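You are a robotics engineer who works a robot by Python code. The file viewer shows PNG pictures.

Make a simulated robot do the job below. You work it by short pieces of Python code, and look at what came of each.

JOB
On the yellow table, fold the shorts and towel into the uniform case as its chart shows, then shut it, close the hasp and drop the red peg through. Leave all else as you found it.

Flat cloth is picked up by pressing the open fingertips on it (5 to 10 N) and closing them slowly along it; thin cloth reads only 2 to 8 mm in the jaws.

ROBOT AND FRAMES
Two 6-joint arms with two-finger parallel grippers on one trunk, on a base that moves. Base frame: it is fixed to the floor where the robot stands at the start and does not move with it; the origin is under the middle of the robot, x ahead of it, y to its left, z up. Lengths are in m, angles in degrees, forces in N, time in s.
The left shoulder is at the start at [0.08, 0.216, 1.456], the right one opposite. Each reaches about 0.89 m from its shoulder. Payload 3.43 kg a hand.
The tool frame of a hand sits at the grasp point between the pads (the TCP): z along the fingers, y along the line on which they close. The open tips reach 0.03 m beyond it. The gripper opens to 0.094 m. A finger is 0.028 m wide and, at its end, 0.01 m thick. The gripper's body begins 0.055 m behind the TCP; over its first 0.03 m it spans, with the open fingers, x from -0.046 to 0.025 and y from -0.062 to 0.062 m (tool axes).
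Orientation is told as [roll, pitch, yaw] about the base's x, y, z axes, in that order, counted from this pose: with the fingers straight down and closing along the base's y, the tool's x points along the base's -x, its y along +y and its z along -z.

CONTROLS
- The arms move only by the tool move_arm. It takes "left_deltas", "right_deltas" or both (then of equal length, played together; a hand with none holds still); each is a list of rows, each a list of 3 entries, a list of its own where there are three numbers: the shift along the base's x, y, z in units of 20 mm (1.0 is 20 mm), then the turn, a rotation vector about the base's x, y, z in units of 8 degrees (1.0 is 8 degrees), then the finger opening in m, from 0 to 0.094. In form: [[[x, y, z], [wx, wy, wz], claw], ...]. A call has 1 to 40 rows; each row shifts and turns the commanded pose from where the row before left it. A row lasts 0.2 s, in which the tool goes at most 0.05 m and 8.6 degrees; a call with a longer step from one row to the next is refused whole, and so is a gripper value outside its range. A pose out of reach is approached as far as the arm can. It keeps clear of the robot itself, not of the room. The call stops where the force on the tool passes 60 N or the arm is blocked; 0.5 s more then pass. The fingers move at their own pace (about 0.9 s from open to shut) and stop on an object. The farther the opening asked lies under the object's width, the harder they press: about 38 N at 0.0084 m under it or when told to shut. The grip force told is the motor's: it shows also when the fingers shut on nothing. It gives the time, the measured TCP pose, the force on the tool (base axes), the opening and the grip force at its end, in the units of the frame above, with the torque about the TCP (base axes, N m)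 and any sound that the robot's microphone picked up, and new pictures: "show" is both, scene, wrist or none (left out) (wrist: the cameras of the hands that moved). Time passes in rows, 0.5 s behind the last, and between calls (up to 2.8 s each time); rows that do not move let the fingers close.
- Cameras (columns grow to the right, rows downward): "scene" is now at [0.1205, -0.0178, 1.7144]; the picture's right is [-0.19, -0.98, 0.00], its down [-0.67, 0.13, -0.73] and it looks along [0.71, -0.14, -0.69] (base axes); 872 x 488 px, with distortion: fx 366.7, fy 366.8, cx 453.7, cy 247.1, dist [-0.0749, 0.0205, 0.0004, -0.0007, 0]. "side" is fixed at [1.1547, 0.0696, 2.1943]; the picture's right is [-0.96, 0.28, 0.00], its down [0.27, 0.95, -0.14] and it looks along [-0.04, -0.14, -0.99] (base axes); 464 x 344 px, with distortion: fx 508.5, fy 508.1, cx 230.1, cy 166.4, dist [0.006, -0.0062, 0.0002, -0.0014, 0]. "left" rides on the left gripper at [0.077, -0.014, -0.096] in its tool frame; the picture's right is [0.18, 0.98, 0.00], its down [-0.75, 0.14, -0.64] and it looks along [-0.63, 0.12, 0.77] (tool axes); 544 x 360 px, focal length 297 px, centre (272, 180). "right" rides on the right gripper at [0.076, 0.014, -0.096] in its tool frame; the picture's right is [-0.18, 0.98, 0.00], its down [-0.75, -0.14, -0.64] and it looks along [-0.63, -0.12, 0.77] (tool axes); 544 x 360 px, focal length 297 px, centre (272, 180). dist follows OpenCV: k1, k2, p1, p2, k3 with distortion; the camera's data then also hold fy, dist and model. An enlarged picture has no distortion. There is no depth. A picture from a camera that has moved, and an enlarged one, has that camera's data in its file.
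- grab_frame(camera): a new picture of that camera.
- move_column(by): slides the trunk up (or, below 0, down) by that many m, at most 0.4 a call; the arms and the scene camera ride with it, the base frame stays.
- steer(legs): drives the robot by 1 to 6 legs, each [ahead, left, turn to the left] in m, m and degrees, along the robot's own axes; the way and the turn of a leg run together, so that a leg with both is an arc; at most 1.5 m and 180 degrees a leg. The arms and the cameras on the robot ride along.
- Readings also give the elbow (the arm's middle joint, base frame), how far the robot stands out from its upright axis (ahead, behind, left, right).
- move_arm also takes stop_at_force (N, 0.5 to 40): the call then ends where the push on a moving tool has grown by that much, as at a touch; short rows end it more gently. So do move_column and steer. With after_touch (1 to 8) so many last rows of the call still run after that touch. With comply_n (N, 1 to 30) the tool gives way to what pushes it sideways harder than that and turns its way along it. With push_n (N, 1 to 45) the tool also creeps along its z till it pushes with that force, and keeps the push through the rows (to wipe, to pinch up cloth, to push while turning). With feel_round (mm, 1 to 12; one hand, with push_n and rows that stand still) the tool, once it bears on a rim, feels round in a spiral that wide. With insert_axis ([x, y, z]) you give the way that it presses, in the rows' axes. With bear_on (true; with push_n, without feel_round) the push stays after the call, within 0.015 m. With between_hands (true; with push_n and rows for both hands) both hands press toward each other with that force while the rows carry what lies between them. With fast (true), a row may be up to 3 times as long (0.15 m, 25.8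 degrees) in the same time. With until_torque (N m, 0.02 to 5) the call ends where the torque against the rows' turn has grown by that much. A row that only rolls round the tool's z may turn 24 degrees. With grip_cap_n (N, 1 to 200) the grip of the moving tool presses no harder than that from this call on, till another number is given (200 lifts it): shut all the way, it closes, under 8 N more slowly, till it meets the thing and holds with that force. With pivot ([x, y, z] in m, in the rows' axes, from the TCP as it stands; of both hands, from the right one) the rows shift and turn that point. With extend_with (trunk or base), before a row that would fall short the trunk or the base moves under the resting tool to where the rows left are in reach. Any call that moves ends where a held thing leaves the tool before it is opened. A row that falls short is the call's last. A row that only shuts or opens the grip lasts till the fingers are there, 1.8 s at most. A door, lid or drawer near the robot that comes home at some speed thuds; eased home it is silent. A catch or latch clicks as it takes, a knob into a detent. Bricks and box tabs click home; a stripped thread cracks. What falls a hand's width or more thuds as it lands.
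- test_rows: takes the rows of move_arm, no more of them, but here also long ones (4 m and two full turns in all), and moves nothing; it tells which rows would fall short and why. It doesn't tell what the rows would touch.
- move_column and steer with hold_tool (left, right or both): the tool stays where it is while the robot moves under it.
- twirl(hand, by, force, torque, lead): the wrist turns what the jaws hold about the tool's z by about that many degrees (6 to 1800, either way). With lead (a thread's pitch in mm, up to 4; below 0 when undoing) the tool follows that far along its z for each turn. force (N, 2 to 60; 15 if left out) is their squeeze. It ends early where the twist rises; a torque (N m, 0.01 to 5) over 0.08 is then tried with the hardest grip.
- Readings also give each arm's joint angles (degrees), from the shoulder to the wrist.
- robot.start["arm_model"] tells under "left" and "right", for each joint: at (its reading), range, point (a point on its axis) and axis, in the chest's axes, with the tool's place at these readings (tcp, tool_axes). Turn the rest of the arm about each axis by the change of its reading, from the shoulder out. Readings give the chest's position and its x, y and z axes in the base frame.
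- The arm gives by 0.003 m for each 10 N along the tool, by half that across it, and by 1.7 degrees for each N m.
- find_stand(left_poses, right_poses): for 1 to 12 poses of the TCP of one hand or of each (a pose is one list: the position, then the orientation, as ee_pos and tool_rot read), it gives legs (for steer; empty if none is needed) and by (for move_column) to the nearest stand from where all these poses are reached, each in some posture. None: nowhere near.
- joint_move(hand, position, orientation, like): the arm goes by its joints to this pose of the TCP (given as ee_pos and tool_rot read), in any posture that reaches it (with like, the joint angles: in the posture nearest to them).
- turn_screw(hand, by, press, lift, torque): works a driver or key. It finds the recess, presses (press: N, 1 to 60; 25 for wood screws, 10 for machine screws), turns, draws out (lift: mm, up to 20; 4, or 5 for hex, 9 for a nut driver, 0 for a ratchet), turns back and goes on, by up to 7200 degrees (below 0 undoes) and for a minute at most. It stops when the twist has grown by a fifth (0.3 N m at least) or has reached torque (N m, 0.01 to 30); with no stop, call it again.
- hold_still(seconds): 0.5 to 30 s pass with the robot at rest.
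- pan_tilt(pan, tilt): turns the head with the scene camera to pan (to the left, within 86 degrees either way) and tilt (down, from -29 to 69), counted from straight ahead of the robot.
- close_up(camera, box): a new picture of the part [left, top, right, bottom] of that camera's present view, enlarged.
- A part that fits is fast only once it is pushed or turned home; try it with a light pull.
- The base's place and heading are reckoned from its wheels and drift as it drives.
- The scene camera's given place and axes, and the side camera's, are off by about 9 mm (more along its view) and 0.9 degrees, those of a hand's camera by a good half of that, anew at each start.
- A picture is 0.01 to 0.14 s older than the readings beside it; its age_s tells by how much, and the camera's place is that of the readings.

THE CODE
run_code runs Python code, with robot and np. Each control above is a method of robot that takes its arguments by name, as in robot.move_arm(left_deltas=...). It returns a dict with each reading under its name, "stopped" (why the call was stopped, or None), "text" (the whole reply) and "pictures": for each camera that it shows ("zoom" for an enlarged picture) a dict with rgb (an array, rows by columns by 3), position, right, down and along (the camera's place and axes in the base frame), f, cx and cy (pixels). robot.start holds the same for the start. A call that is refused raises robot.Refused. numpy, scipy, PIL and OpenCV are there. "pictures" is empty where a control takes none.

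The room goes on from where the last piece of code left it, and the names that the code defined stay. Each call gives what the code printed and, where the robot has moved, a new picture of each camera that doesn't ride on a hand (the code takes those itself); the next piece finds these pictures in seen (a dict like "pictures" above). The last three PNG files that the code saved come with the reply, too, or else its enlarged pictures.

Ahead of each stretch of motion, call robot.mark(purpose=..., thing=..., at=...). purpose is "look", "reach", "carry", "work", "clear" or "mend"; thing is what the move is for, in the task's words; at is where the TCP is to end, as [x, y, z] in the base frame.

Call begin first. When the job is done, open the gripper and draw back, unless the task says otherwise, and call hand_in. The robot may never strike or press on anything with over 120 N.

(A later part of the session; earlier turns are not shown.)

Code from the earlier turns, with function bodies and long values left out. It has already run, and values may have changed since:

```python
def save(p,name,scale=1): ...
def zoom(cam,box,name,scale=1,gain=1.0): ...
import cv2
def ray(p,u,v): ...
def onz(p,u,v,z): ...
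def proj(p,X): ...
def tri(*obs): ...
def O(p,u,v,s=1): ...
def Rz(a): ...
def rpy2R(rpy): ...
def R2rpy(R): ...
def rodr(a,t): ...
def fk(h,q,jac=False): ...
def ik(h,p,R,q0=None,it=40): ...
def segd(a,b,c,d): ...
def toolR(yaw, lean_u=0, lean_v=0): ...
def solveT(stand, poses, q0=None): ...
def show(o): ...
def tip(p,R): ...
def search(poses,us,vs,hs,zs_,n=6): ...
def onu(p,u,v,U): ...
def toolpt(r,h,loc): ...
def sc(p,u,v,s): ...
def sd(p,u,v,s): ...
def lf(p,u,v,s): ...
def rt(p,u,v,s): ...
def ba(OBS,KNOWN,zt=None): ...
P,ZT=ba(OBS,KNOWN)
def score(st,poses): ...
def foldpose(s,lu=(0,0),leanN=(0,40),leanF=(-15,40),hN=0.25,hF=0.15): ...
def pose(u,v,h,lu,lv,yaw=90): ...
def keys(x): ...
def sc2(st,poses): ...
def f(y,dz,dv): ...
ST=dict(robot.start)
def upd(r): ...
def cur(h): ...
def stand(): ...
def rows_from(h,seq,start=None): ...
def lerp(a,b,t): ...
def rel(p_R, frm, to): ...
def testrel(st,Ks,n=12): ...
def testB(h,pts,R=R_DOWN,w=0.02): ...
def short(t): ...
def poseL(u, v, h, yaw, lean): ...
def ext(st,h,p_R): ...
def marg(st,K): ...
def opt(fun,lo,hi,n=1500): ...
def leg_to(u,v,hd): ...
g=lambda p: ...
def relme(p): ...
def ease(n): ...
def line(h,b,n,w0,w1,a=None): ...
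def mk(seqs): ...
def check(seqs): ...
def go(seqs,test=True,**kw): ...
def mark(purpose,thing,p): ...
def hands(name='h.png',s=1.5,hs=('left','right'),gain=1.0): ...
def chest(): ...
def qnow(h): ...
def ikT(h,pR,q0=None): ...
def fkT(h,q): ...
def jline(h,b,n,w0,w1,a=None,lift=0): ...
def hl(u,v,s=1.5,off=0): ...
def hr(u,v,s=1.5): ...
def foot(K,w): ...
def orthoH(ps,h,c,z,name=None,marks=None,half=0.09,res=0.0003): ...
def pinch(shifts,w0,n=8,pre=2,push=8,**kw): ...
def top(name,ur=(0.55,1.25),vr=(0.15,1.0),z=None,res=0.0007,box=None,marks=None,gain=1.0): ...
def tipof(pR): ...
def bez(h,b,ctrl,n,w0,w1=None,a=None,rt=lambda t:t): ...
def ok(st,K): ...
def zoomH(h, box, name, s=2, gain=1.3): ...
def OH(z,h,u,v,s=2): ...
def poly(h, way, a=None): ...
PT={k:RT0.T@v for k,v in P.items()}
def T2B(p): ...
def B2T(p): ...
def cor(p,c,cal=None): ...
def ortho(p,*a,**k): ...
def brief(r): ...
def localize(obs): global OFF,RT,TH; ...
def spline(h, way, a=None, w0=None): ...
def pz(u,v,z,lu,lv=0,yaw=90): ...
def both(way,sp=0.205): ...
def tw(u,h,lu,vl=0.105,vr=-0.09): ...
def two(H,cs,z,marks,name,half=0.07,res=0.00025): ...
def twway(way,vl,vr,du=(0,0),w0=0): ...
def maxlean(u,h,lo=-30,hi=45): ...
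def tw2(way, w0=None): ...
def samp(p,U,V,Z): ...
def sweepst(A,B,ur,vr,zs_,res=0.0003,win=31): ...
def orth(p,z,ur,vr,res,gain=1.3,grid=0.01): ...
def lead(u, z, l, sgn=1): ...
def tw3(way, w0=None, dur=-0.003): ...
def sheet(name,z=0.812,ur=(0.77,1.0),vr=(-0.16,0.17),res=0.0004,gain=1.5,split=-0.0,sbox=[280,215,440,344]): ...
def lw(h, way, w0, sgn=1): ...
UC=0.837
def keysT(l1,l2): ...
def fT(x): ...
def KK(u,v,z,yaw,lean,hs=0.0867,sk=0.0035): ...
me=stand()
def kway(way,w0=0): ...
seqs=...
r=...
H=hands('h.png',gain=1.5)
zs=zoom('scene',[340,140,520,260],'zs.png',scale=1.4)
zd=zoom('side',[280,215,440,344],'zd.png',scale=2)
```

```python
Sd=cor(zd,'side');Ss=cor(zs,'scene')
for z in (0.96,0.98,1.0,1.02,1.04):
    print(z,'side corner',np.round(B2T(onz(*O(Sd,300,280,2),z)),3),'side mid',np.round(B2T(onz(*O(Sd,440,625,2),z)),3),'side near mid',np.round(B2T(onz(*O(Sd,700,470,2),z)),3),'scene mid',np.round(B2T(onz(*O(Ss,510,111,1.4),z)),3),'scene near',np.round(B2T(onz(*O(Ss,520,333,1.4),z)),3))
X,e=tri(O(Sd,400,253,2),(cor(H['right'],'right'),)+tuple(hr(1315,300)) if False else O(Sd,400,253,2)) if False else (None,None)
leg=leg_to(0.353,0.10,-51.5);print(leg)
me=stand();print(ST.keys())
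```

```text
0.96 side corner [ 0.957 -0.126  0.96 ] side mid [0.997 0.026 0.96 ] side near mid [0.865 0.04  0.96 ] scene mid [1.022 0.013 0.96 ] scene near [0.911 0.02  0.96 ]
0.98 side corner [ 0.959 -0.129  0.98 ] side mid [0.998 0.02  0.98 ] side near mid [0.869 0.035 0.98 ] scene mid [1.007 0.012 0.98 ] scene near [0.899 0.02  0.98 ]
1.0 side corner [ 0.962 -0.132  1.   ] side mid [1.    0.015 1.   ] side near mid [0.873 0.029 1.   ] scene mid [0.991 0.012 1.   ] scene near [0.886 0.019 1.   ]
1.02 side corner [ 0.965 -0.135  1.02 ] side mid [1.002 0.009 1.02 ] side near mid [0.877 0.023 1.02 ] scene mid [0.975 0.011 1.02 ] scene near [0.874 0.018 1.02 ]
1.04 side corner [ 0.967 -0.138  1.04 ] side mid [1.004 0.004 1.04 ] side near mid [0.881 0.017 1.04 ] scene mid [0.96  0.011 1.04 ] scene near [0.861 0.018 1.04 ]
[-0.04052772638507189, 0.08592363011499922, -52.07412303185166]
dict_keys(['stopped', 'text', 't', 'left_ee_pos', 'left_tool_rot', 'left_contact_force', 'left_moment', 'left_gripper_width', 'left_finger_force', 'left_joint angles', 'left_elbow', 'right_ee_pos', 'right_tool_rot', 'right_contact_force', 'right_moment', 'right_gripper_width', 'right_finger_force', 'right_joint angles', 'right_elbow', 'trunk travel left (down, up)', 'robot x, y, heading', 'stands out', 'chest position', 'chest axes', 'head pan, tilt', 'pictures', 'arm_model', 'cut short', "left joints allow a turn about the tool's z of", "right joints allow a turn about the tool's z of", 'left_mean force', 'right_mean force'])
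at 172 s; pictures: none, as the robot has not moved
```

```python
r=brief(robot.steer(legs=[leg]))
print(r['text'][:600])
p=robot.grab_frame(camera='scene')['pictures']['scene']
im=p['rgb'].copy();S=cor(p,'scene')
for k_,X in PT.items():
    if k_.startswith('towel'): continue
    uv=proj(S,T2B(X))[0];print(k_,np.round(X,3),np.round(uv,1))
    if 0<=uv[0]<872 and 0<=uv[1]<488: cv2.circle(im,(int(uv[0]),int(uv[1])),3,(0,255,255),1)
save(im,'scene.png',1.8)
```

```text
t=174.4 stop=None stand=[  0.357   0.102 -51.326   1.441]
 left tip=[ 0.7606 -0.2805  1.0387] z=[ 0.21 -0.26 -0.94] F=[-1.7  1.4  1.6] w=0.0109 g=35.0 q=[ -19.   16.  110.   -7. -108.   16.]
 right tip=[ 0.6203 -0.3805  1.0395] z=[ 0.21 -0.27 -0.94] F=[0.2 1.7 1.9] w=0.0112 g=34.4 q=[ -18.   14.  113.   -6. -108.   15.] 
t: 174.4
left_ee_pos: [0.8033, -0.025, 1.0669]
left_tool_rot: [0.2, -19.7, -34.1]
left_contact_force: [-2.0, 0.8, 1.6]
left_moment: [0.04, -0.24, 0.27]
left_gripper_width: 0.0109
left_finger_force: 35.0
left_joint angles: [-19.3, 15.7, 0.0, 110.5, -6.8, -107.5, 15.8]
left_elbow: [0.578, 0.235, 1.103]
right_ee_pos: [0.7005, -0.1632, 1.0677]
right_tool_rot: [0.1, -19.9, -34.0]
right_contact_force: [-0.3, 1.7, 1.9]
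right_moment: [-0.08, 0.01, 0.38]
right_gripper_width: 0.0112
right_finger_force: 34.4
right_joint angles: [-18.1, 14.0, 0.0, 113.2, -6.4, -108.0, 15.4]
right_elbow: [0.377, -0.0501, 1
rim_FL [ 0.658 -0.187  0.89 ] [401.9 270.4]
rim_FR [ 0.658 -0.734  0.89 ] [505.5 112.6]
rim_BR [ 1.018 -0.733  0.891] [399.2  70.2]
rim_BL [ 1.017 -0.188  0.891] [282.3 204.7]
bot_FL [ 0.658 -0.187  0.798] [406.6 283.2]
bot_FR [ 0.656 -0.734  0.798] [502.4 134.8]
floor_BR [ 1.003 -0.722  0.81 ] [404.5  94.2]
div_B [ 1.007 -0.375  0.873] [332.4 157.7]
staple [ 0.635 -0.46   0.855] [466.9 193.8]
table_FR [ 0.588 -0.752  0.797] [525.  139.7]
lid_TR [ 1.102 -0.735  1.25 ] [348.5 -71.6]
stand [ 1.14  -0.126  0.822] [244.4 216.1]
hem_RO [0.679 0.259 0.802] [289.8 448.9]
hem_RI [0.677 0.538 0.802] [202.2 586.8]
hem_LI [0.677 0.606 0.802] [175.2 628.3]
crotch [0.864 0.571 0.802] [122.9 545.9]
notchR [0.867 0.288 0.802] [217.1 414. ]
waistL [1.164 0.769 0.805] [-85.2 576.3]
at 175 s; pictures: scene, side, scene.png
```

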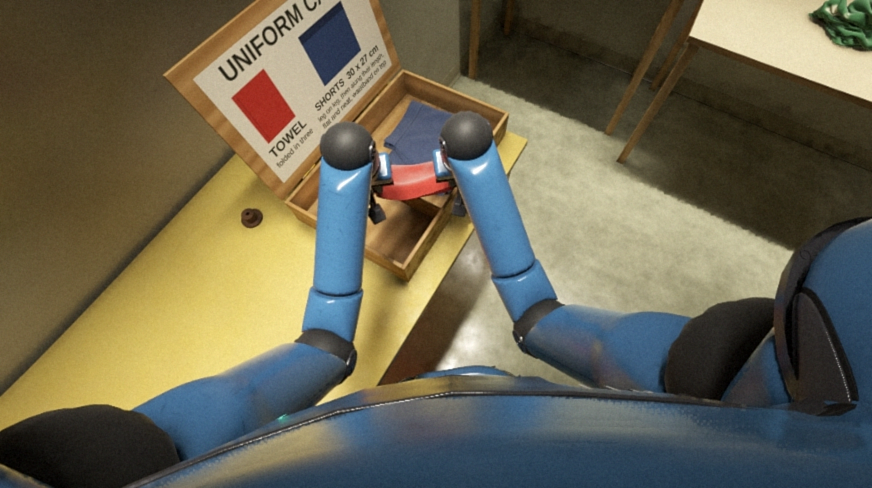

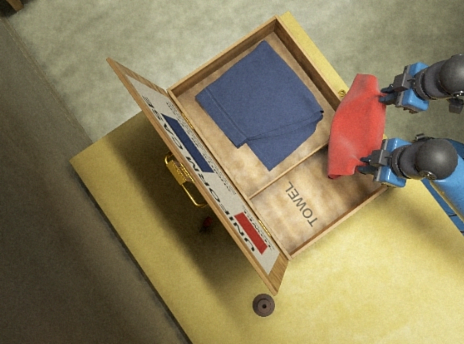

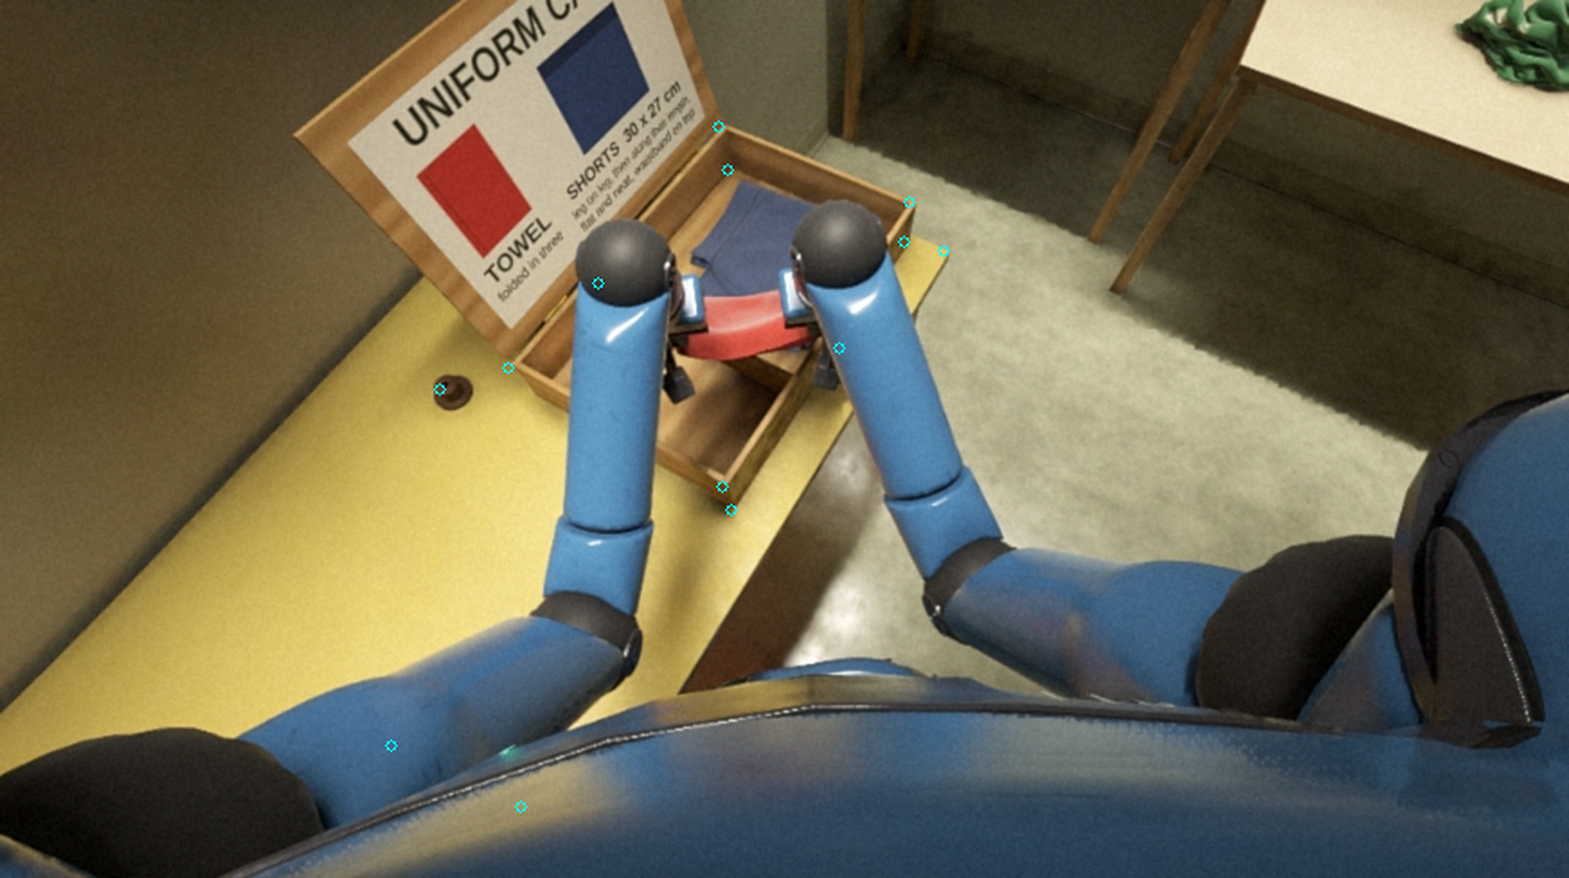

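```python
def patches(keys,name='pat.png',half=16,n=400,gain=1.4):
    p=cor(robot.grab_frame(camera='scene')['pictures']['scene'],'scene');ims=[];info=[]
    for k_ in keys:
        uv=proj(p,T2B(PT[k_]))[0];box=[int(np.clip(uv[0]-45,0,872-90)),int(np.clip(uv[1]-25,0,488-50))];box+=[box[0]+90,box[1]+50]
        z=cor(robot.close_up(camera='scene',box=box)['pictures']['zoom'],'scene');c=proj(z,T2B(PT[k_]))[0]
        x0,y0=int(round(c[0]-n/2)),int(round(c[1]-n/2));pad=np.pad(z['rgb'],((n,n),(n,n),(0,0)))
        im=(255*(pad[y0+n:y0+2*n,x0+n:x0+2*n]/255.)**(1/gain)).astype(np.uint8).copy()
        cv2.drawMarker(im,(n//2,n//2),(0,255,255),0,8,1);cv2.putText(im,k_,(4,16),0,0.55,(0,255,255),1);ims.append(im);info.append((k_,z,x0,y0))
    while len(ims)%3: ims.append(np.zeros((n,n,3),np.uint8))
    save(np.concatenate([np.concatenate(ims[i:i+3],1) for i in range(0,len(ims),3)],0),name);return info
def loc2(info,px,n=400):
    obs=[]
    for (x,y) in px:
        k_,z,x0,y0=info[int(y//n)*3+int(x//n)];obs.append(((z,x0+x%n,y0+y%n),PT[k_]))
    localize(obs);print(np.round(stand(),4))
info=patches(['rim_FL','rim_FR','rim_BR','rim_BL','stand','table_FR'])
```

```text
at 175 s; pictures: pat.png
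```

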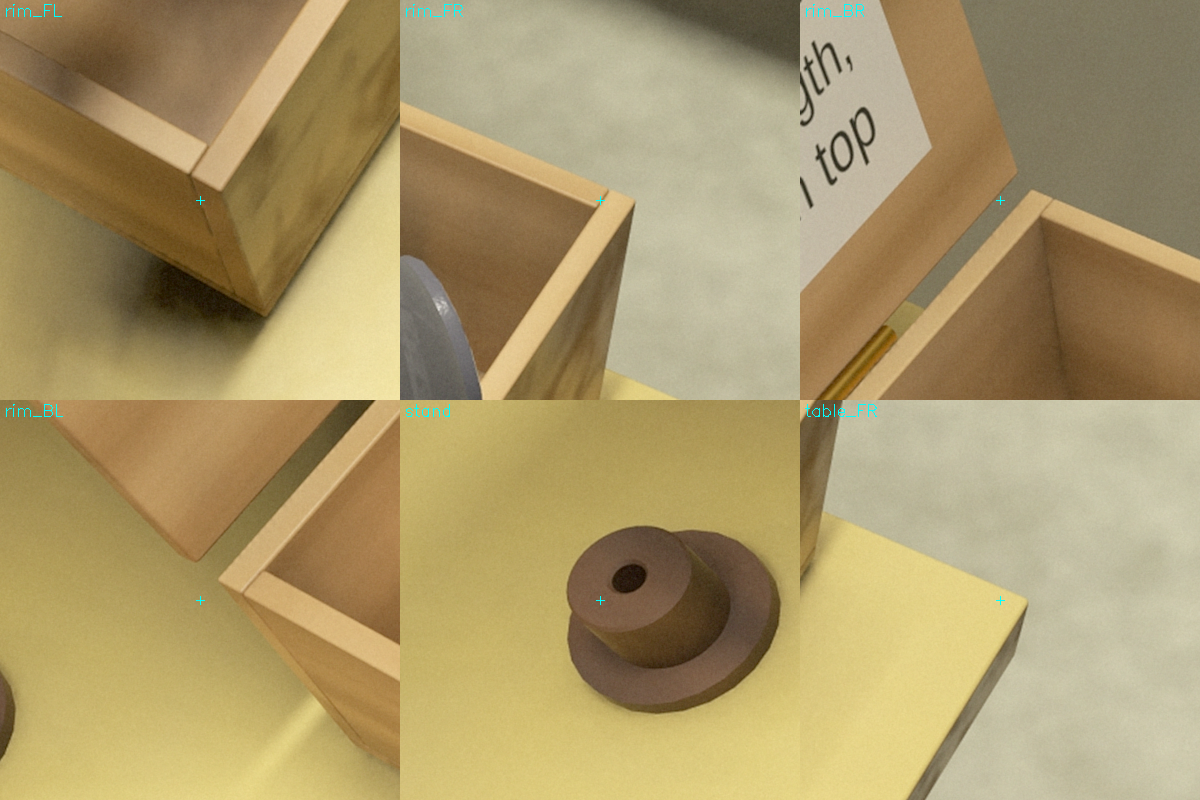

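```python
loc2(info,[(220,192),(635,202),(1031,189),(218,579),(629,578),(1028,602)])
for h in ('left','right'): print(h,np.round(tipof(cur(h)),4))
me=stand()
Kh=KK(UC,-0.245,0.94,-90,8)
print([round(marg(me,K)[0],2) for K in [KK(0.78,-0.27,1.01,-72,18),KK(UC-0.01,-0.25,0.97,-86,13),Kh,KK(UC,-0.24,0.88,-90,3),KK(UC,-0.233,0.822,-90,0)]])
seqs=kway([(KK(0.775,-0.275,1.025,-72,20),6,0),(KK(UC-0.008,-0.25,0.995,-87,16),5,0),(KK(UC,-0.245,0.965,-90,11),4,0)])
print(check(seqs))
for i in range(0,15,2): print(np.round(tipof(seqs['left'][i][:2]),3),np.round(tipof(seqs['right'][i][:2]),3),np.round(np.linalg.norm(tipof(seqs['left'][i][:2])-tipof(seqs['right'][i][:2])),4))
```

```text
frame [0.0008 0.005 ] 17.301625800236828 res mm [0.9 1.5 1.6 2.  0.7 0.2]
[  0.356    0.1028 -50.7016   1.4411]
left [ 0.7637 -0.2752  1.0387]
right [ 0.6245 -0.3767  1.0395]
[np.float64(0.86), np.float64(1.04), np.float64(0.58), np.float64(0.61), np.float64(0.75)]
True
[ 0.782 -0.27   1.038] [ 0.636 -0.362  1.039] 0.1723
[ 0.815 -0.26   1.034] [ 0.659 -0.335  1.035] 0.1731
[ 0.845 -0.253  1.028] [ 0.681 -0.31   1.028] 0.1736
[ 0.872 -0.251  1.021] [ 0.703 -0.287  1.021] 0.1733
[ 0.9   -0.25   1.009] [ 0.727 -0.265  1.009] 0.1732
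[ 0.916 -0.249  0.995] [ 0.742 -0.251  0.995] 0.1735
[ 0.921 -0.249  0.981] [ 0.748 -0.244  0.981] 0.1735
[ 0.924 -0.248  0.965] [ 0.75  -0.242  0.965] 0.1735
at 175 s; pictures: scene, side
```

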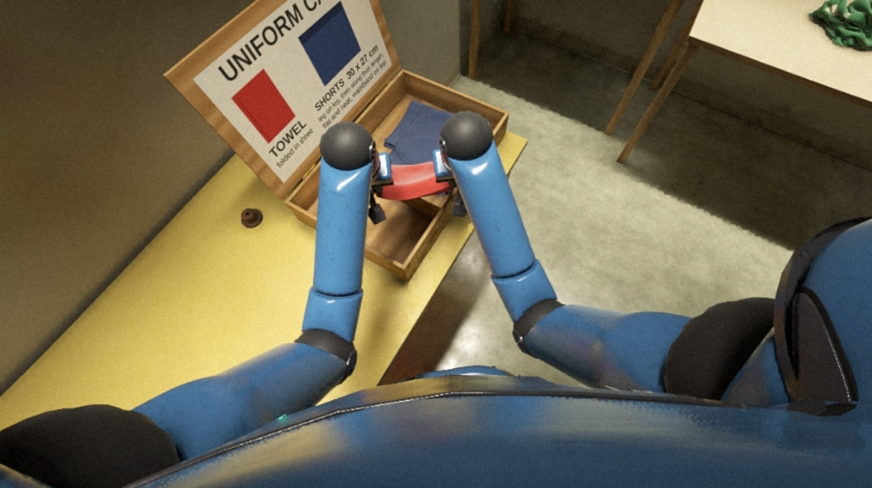

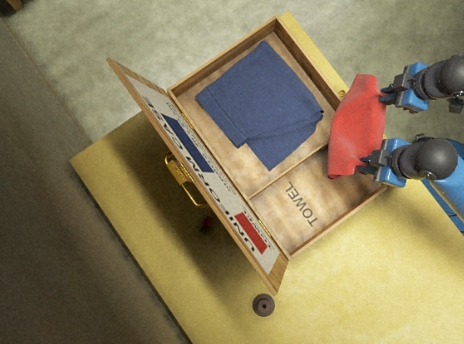

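```python
r=go(seqs)
H=hands('h.png',gain=1.5)
zs=zoom('scene',[270,130,480,300],'zs.png',scale=1.4)
zd=zoom('side',[220,110,420,280],'zd.png',scale=2.2)
```

```text
t=178.8 stop=None stand=[  0.356   0.103 -50.702   1.441]
 left tip=[ 0.9227 -0.2484  0.9654] z=[-0.   -0.19 -0.98] F=[ 0.4 -0.8  0.2] w=0.0091 g=28.8 q=[  4.  27.  80.   8. -99. -41.]
 right tip=[ 0.7496 -0.2414  0.9654] z=[ 0.   -0.19 -0.98] F=[-0.5  0.8  1.4] w=0.0108 g=32.9 q=[ -40.   28.   78.  -11. -104.   76.]
at 179 s; pictures: scene, side, h.png, zs.png, zd.png
```

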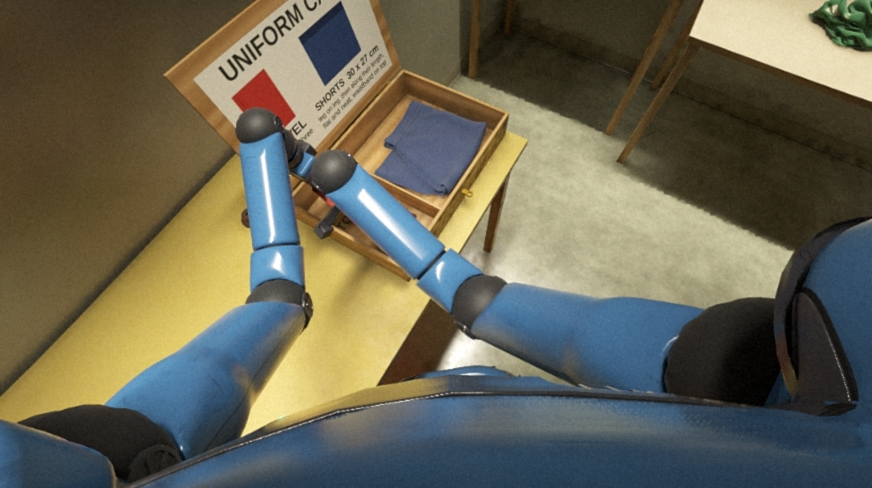

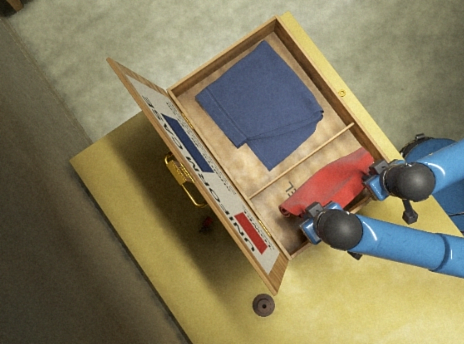

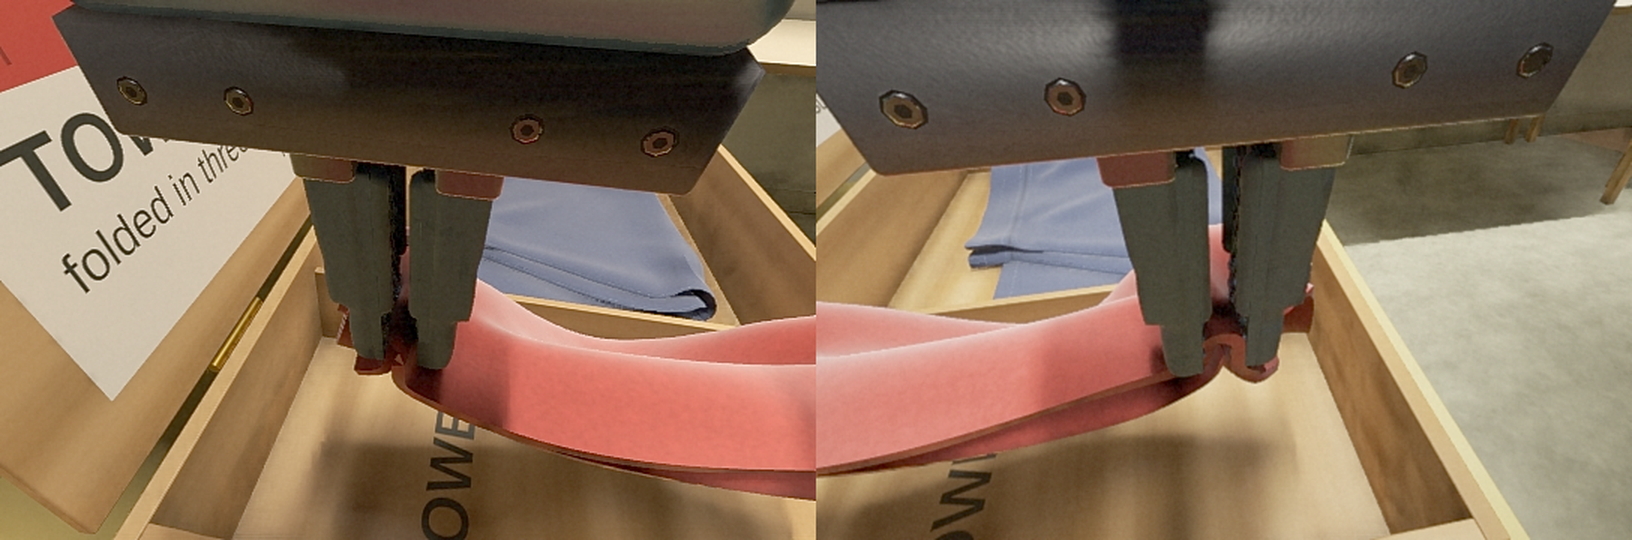

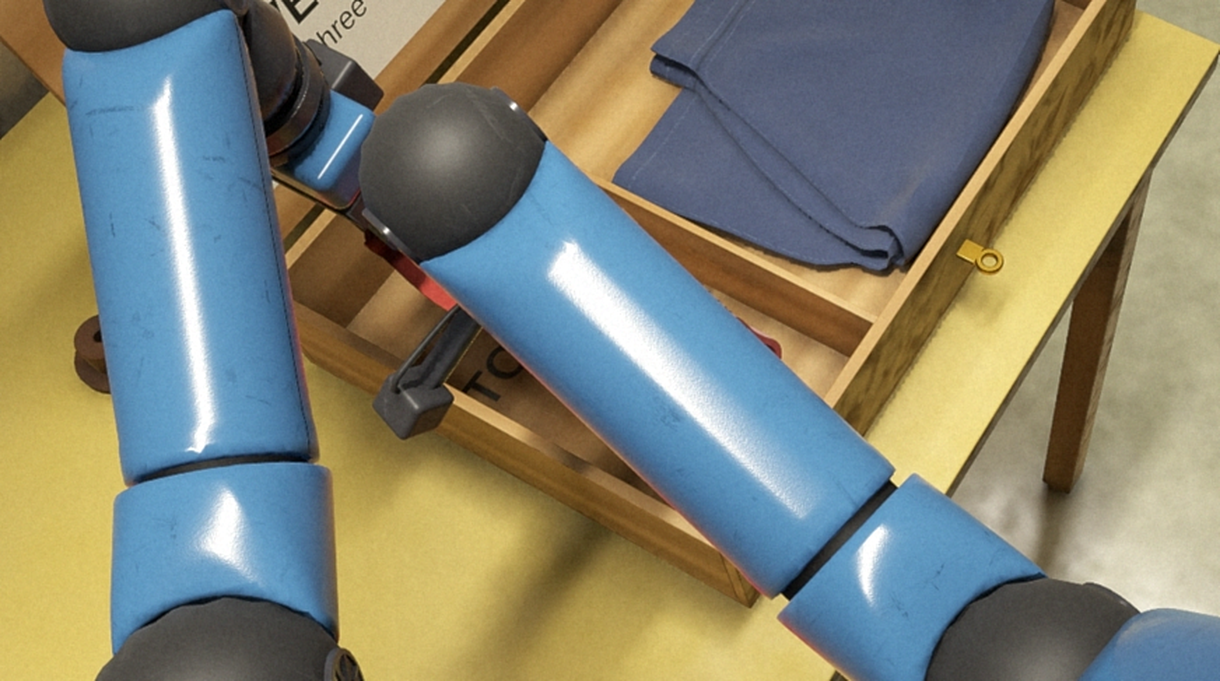

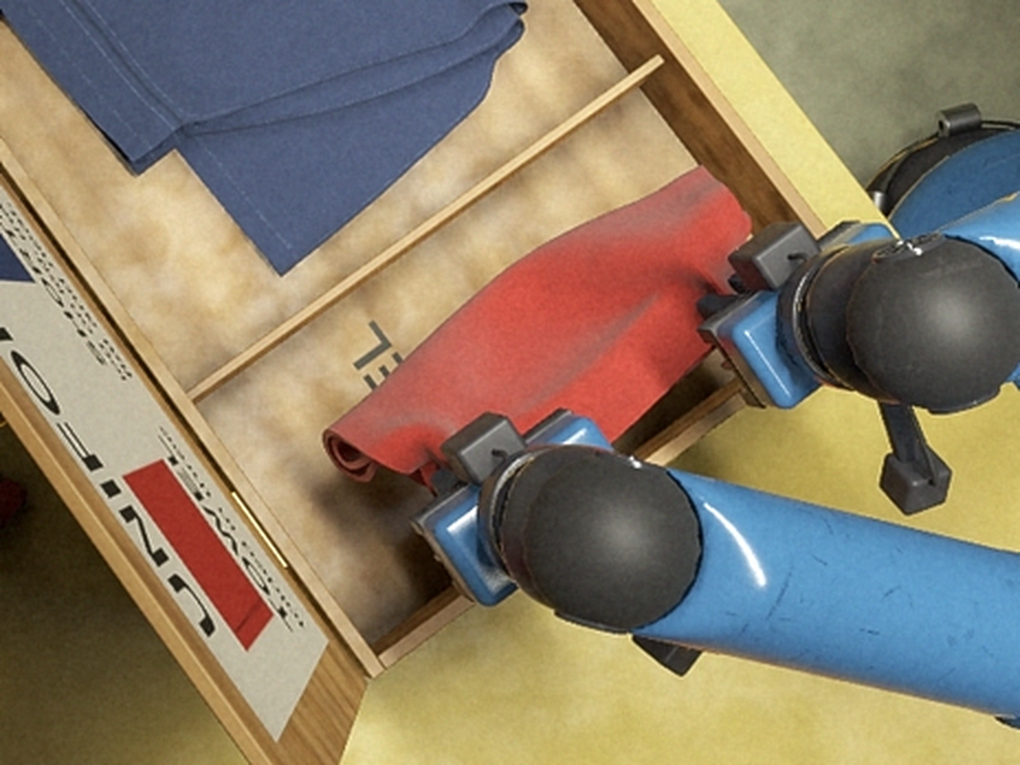

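```python
seqs=kway([(KK(UC,-0.257,0.925,-90,10),3,0),(KK(UC,-0.258,0.89,-90,8),3,0),(KK(UC,-0.248,0.855,-90,4),3,0),(KK(UC,-0.2335,0.8255,-90,0),5,0)])
r=go(seqs)
H=hands('h.png',gain=1.6)
zd=zoom('side',[220,110,420,280],'zd.png',scale=2.2)
```

```text
t=182.3 stop=None stand=[  0.356   0.103 -50.702   1.441]
 left tip=[ 0.9239 -0.2374  0.8266] z=[ 0.   -0.01 -1.  ] F=[0.  0.  2.2] w=0.0090 g=28.4 q=[  1.  34.  44.   0. -78. -40.]
 right tip=[ 0.75   -0.2299  0.8258] z=[-0.   -0.01 -1.  ] F=[-1.3  2.7  1.9] w=0.0107 g=32.9 q=[-37.  32.  48.  -0. -80.  76.]
at 182 s; pictures: scene, side, h.png, zd.png
```

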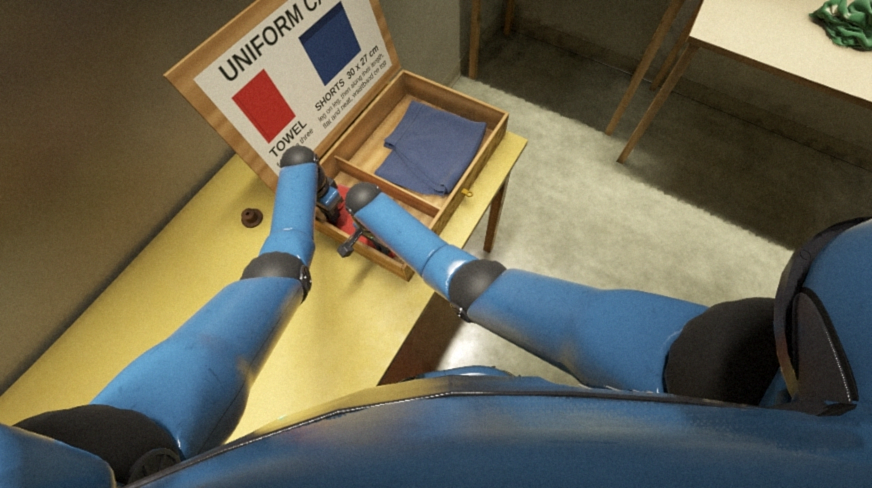

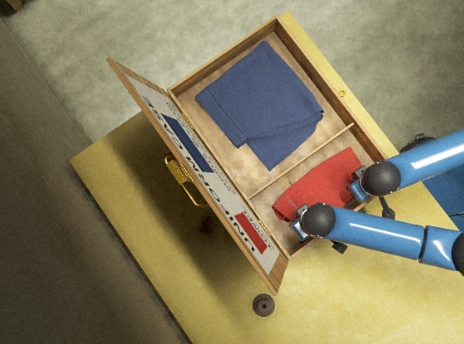

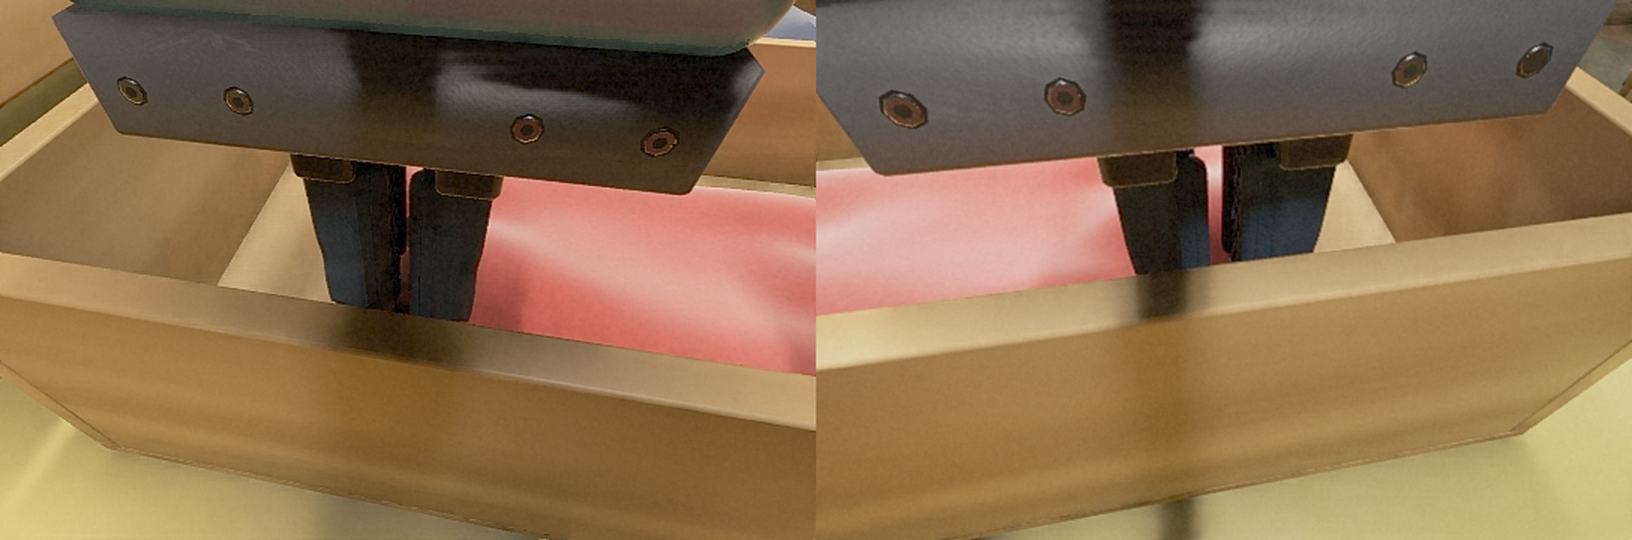

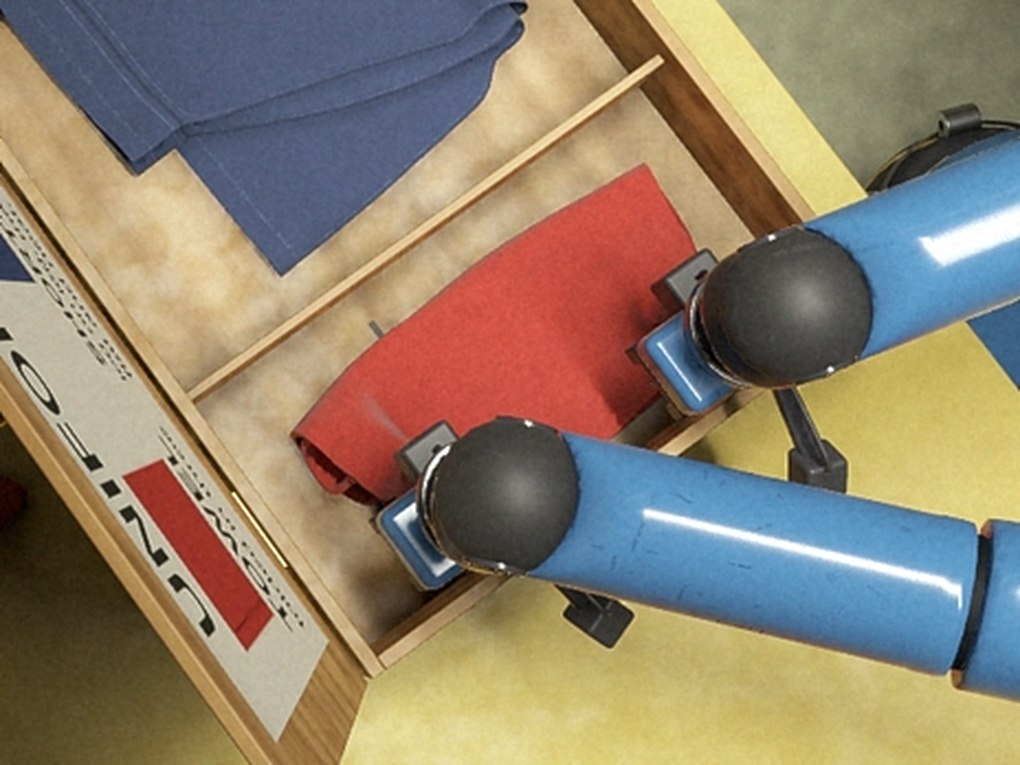

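```python
zd=zoom('side',[265,192,325,237],'zd.png',scale=2.2,gain=1.5)
zd=robot.close_up(camera='side',box=[245,125,400,260])['pictures']['zoom']
save(orth(cor(zd,'side'),0.818,(0.65,1.03),(-0.40,-0.16),0.0004,1.4),'o.png',1.1)
```

```text
at 182 s; pictures: zd.png, o.png
```

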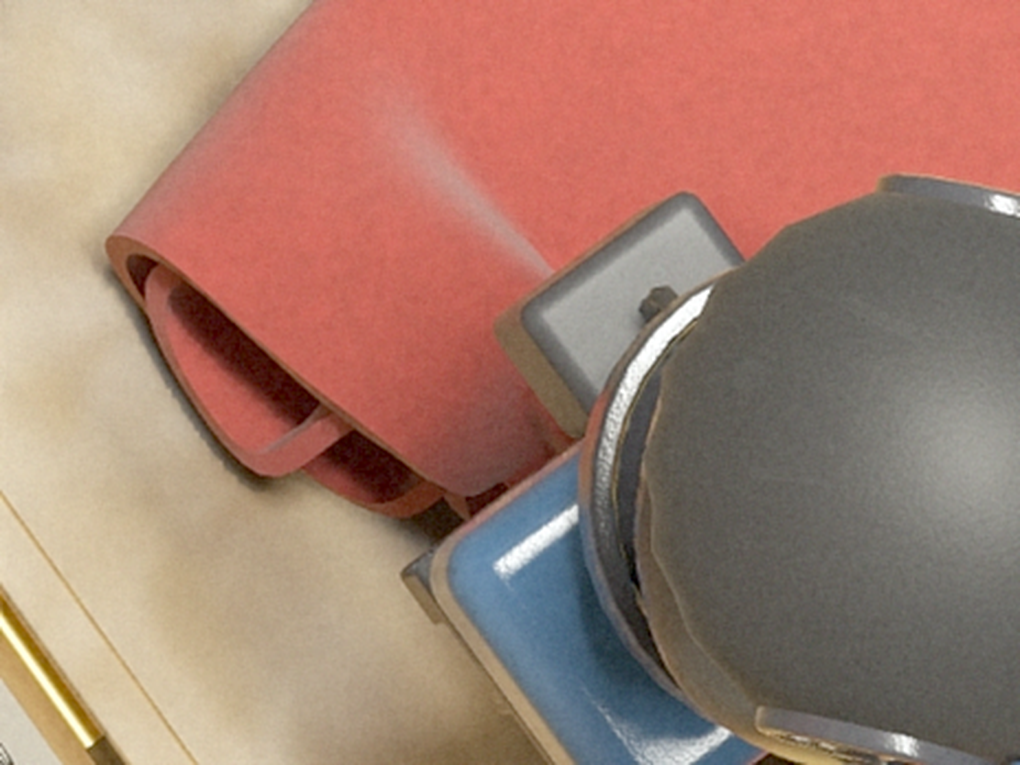

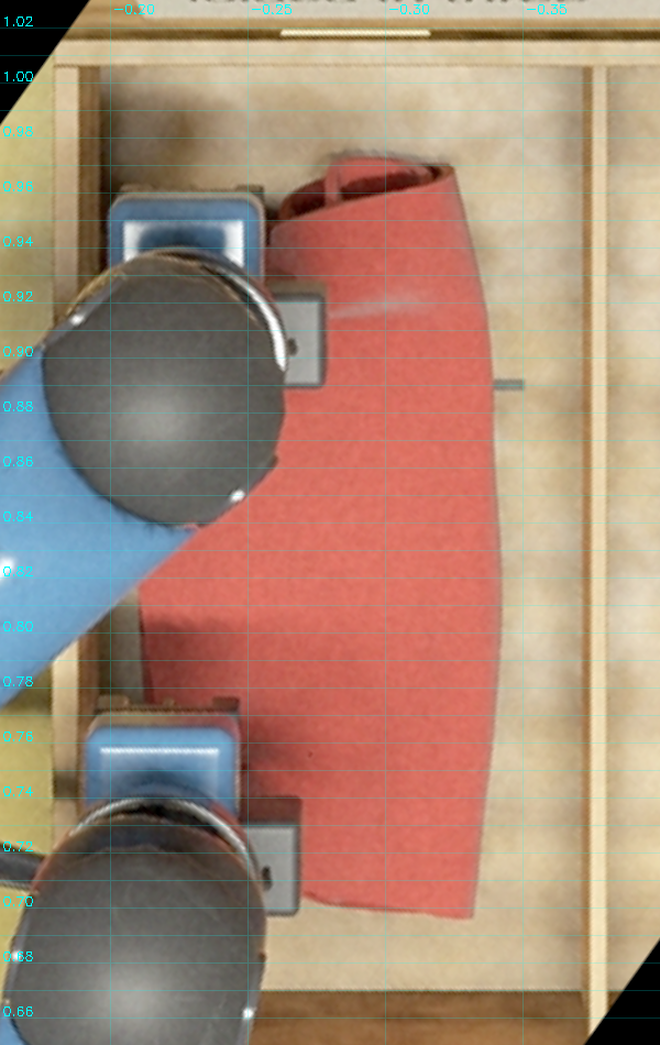

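```python
mark('clear','towel: smooth the pleats and let go',[0.94,-0.237,0.93])
seqs=kway([(KK(UC,-0.2335,0.8215,-90,0),2,0.009),(KK(UC,-0.2335,0.8212,-90,0,hs=0.0867+0.016),6,0.052),(KK(UC,-0.2335,0.8212,-90,0,hs=0.0867+0.016),1,0.052)],w0=0.0)
for h in seqs: seqs[h][0]=seqs[h][0][:2]+(0.0,);seqs[h][1]=seqs[h][1][:2]+(0.0,)
print([round(s[2],3) for s in seqs['left']])
r=go(seqs)
zd=robot.close_up(camera='side',box=[245,125,400,260])['pictures']['zoom']
save(orth(cor(zd,'side'),0.818,(0.65,1.03),(-0.40,-0.16),0.0004,1.4),'o.png',1.1)
zd=zoom('side',[265,192,325,237],'zd.png',scale=2.2,gain=1.5)
```

```text
[0.0, 0.0, 0.016, 0.023, 0.03, 0.038, 0.045, 0.052, 0.052]
t=184.2 stop=None stand=[  0.356   0.103 -50.702   1.441]
 left tip=[ 0.9396 -0.2373  0.8206] z=[-0.    0.01 -1.  ] F=[-0.9  0.5  2.7] w=0.0521 g=0.3 q=[  2.  40.  33.  -0. -73. -41.]
 right tip=[ 0.7348 -0.2307  0.8213] z=[ 0.  0. -1.] F=[-1.   0.8  2.7] w=0.0521 g=0.0 q=[-36.  28.  53.   0. -82.  75.]
at 184 s; pictures: scene, side, o.png, zd.png
```

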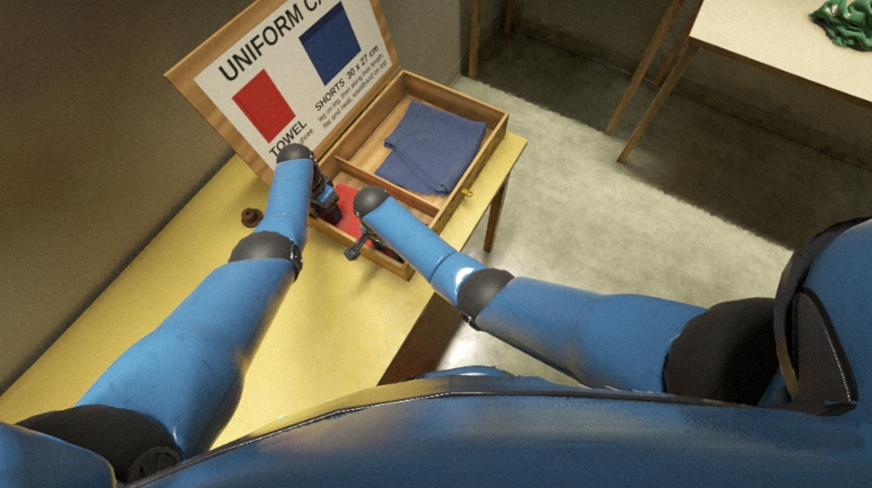

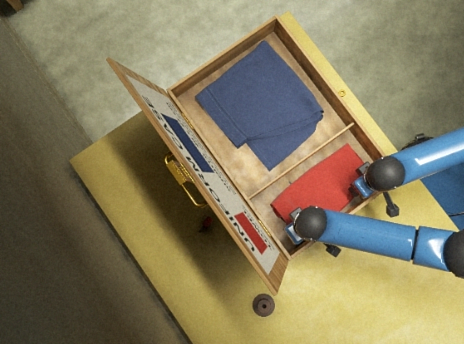

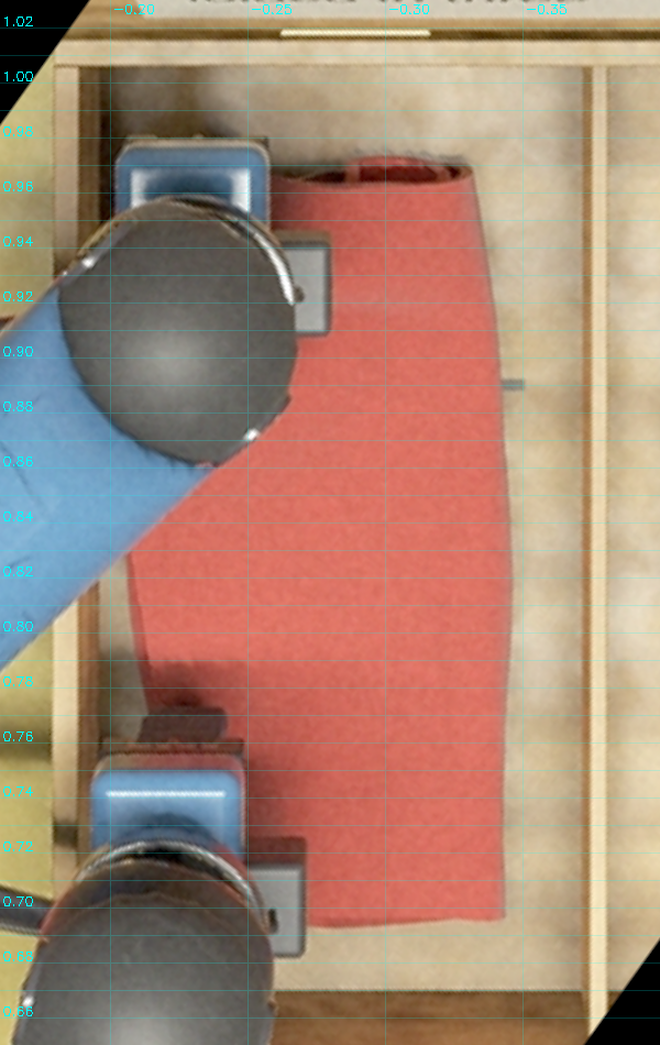

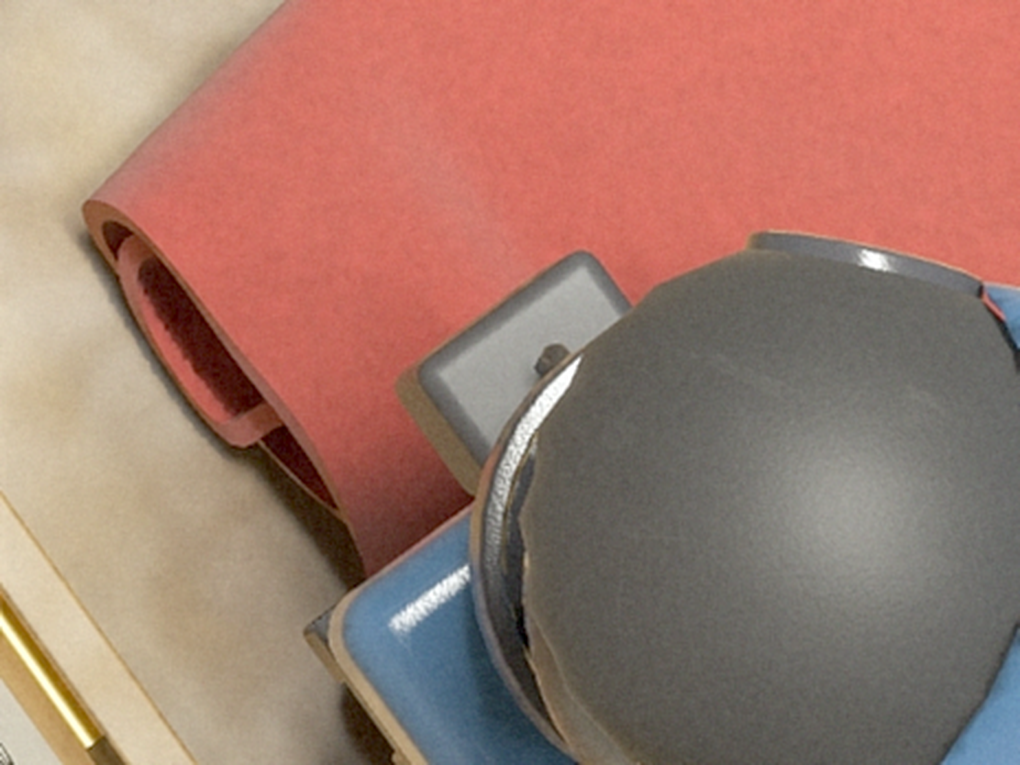

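```python
seqs=kway([(KK(UC,-0.2345,0.85,-90,0,hs=0.1027),3,0.052),(KK(UC-0.005,-0.232,0.91,-90,3,hs=0.104),4,0.052),(KK(UC-0.015,-0.21,0.945,-86,12,hs=0.106),4,0.052)],w0=0.052)
r=go(seqs)
H=hands('h.png',gain=1.4)
zd=robot.close_up(camera='side',box=[245,125,400,260])['pictures']['zoom']
save(orth(cor(zd,'side'),0.818,(0.65,1.03),(-0.40,-0.16),0.0004,1.4),'o.png',1.1)
zd=zoom('side',[262,190,332,242],'zd.png',scale=2.2,gain=1.5)
```

```text
t=187.0 stop=None stand=[  0.356   0.103 -50.702   1.441]
 left tip=[ 0.9285 -0.2057  0.9452] z=[ 0.01 -0.21 -0.98] F=[ 1.5 -1.3  1.3] w=0.0521 g=0.0 q=[  8.  22.  85.   8. -98. -41.]
 right tip=[ 0.7149 -0.2143  0.9445] z=[ 0.01 -0.21 -0.98] F=[0.1 0.8 2.4] w=0.0521 g=0.1 q=[ -43.   21.   87.  -12. -104.   74.]
at 187 s; pictures: scene, side, h.png, o.png, zd.png
```

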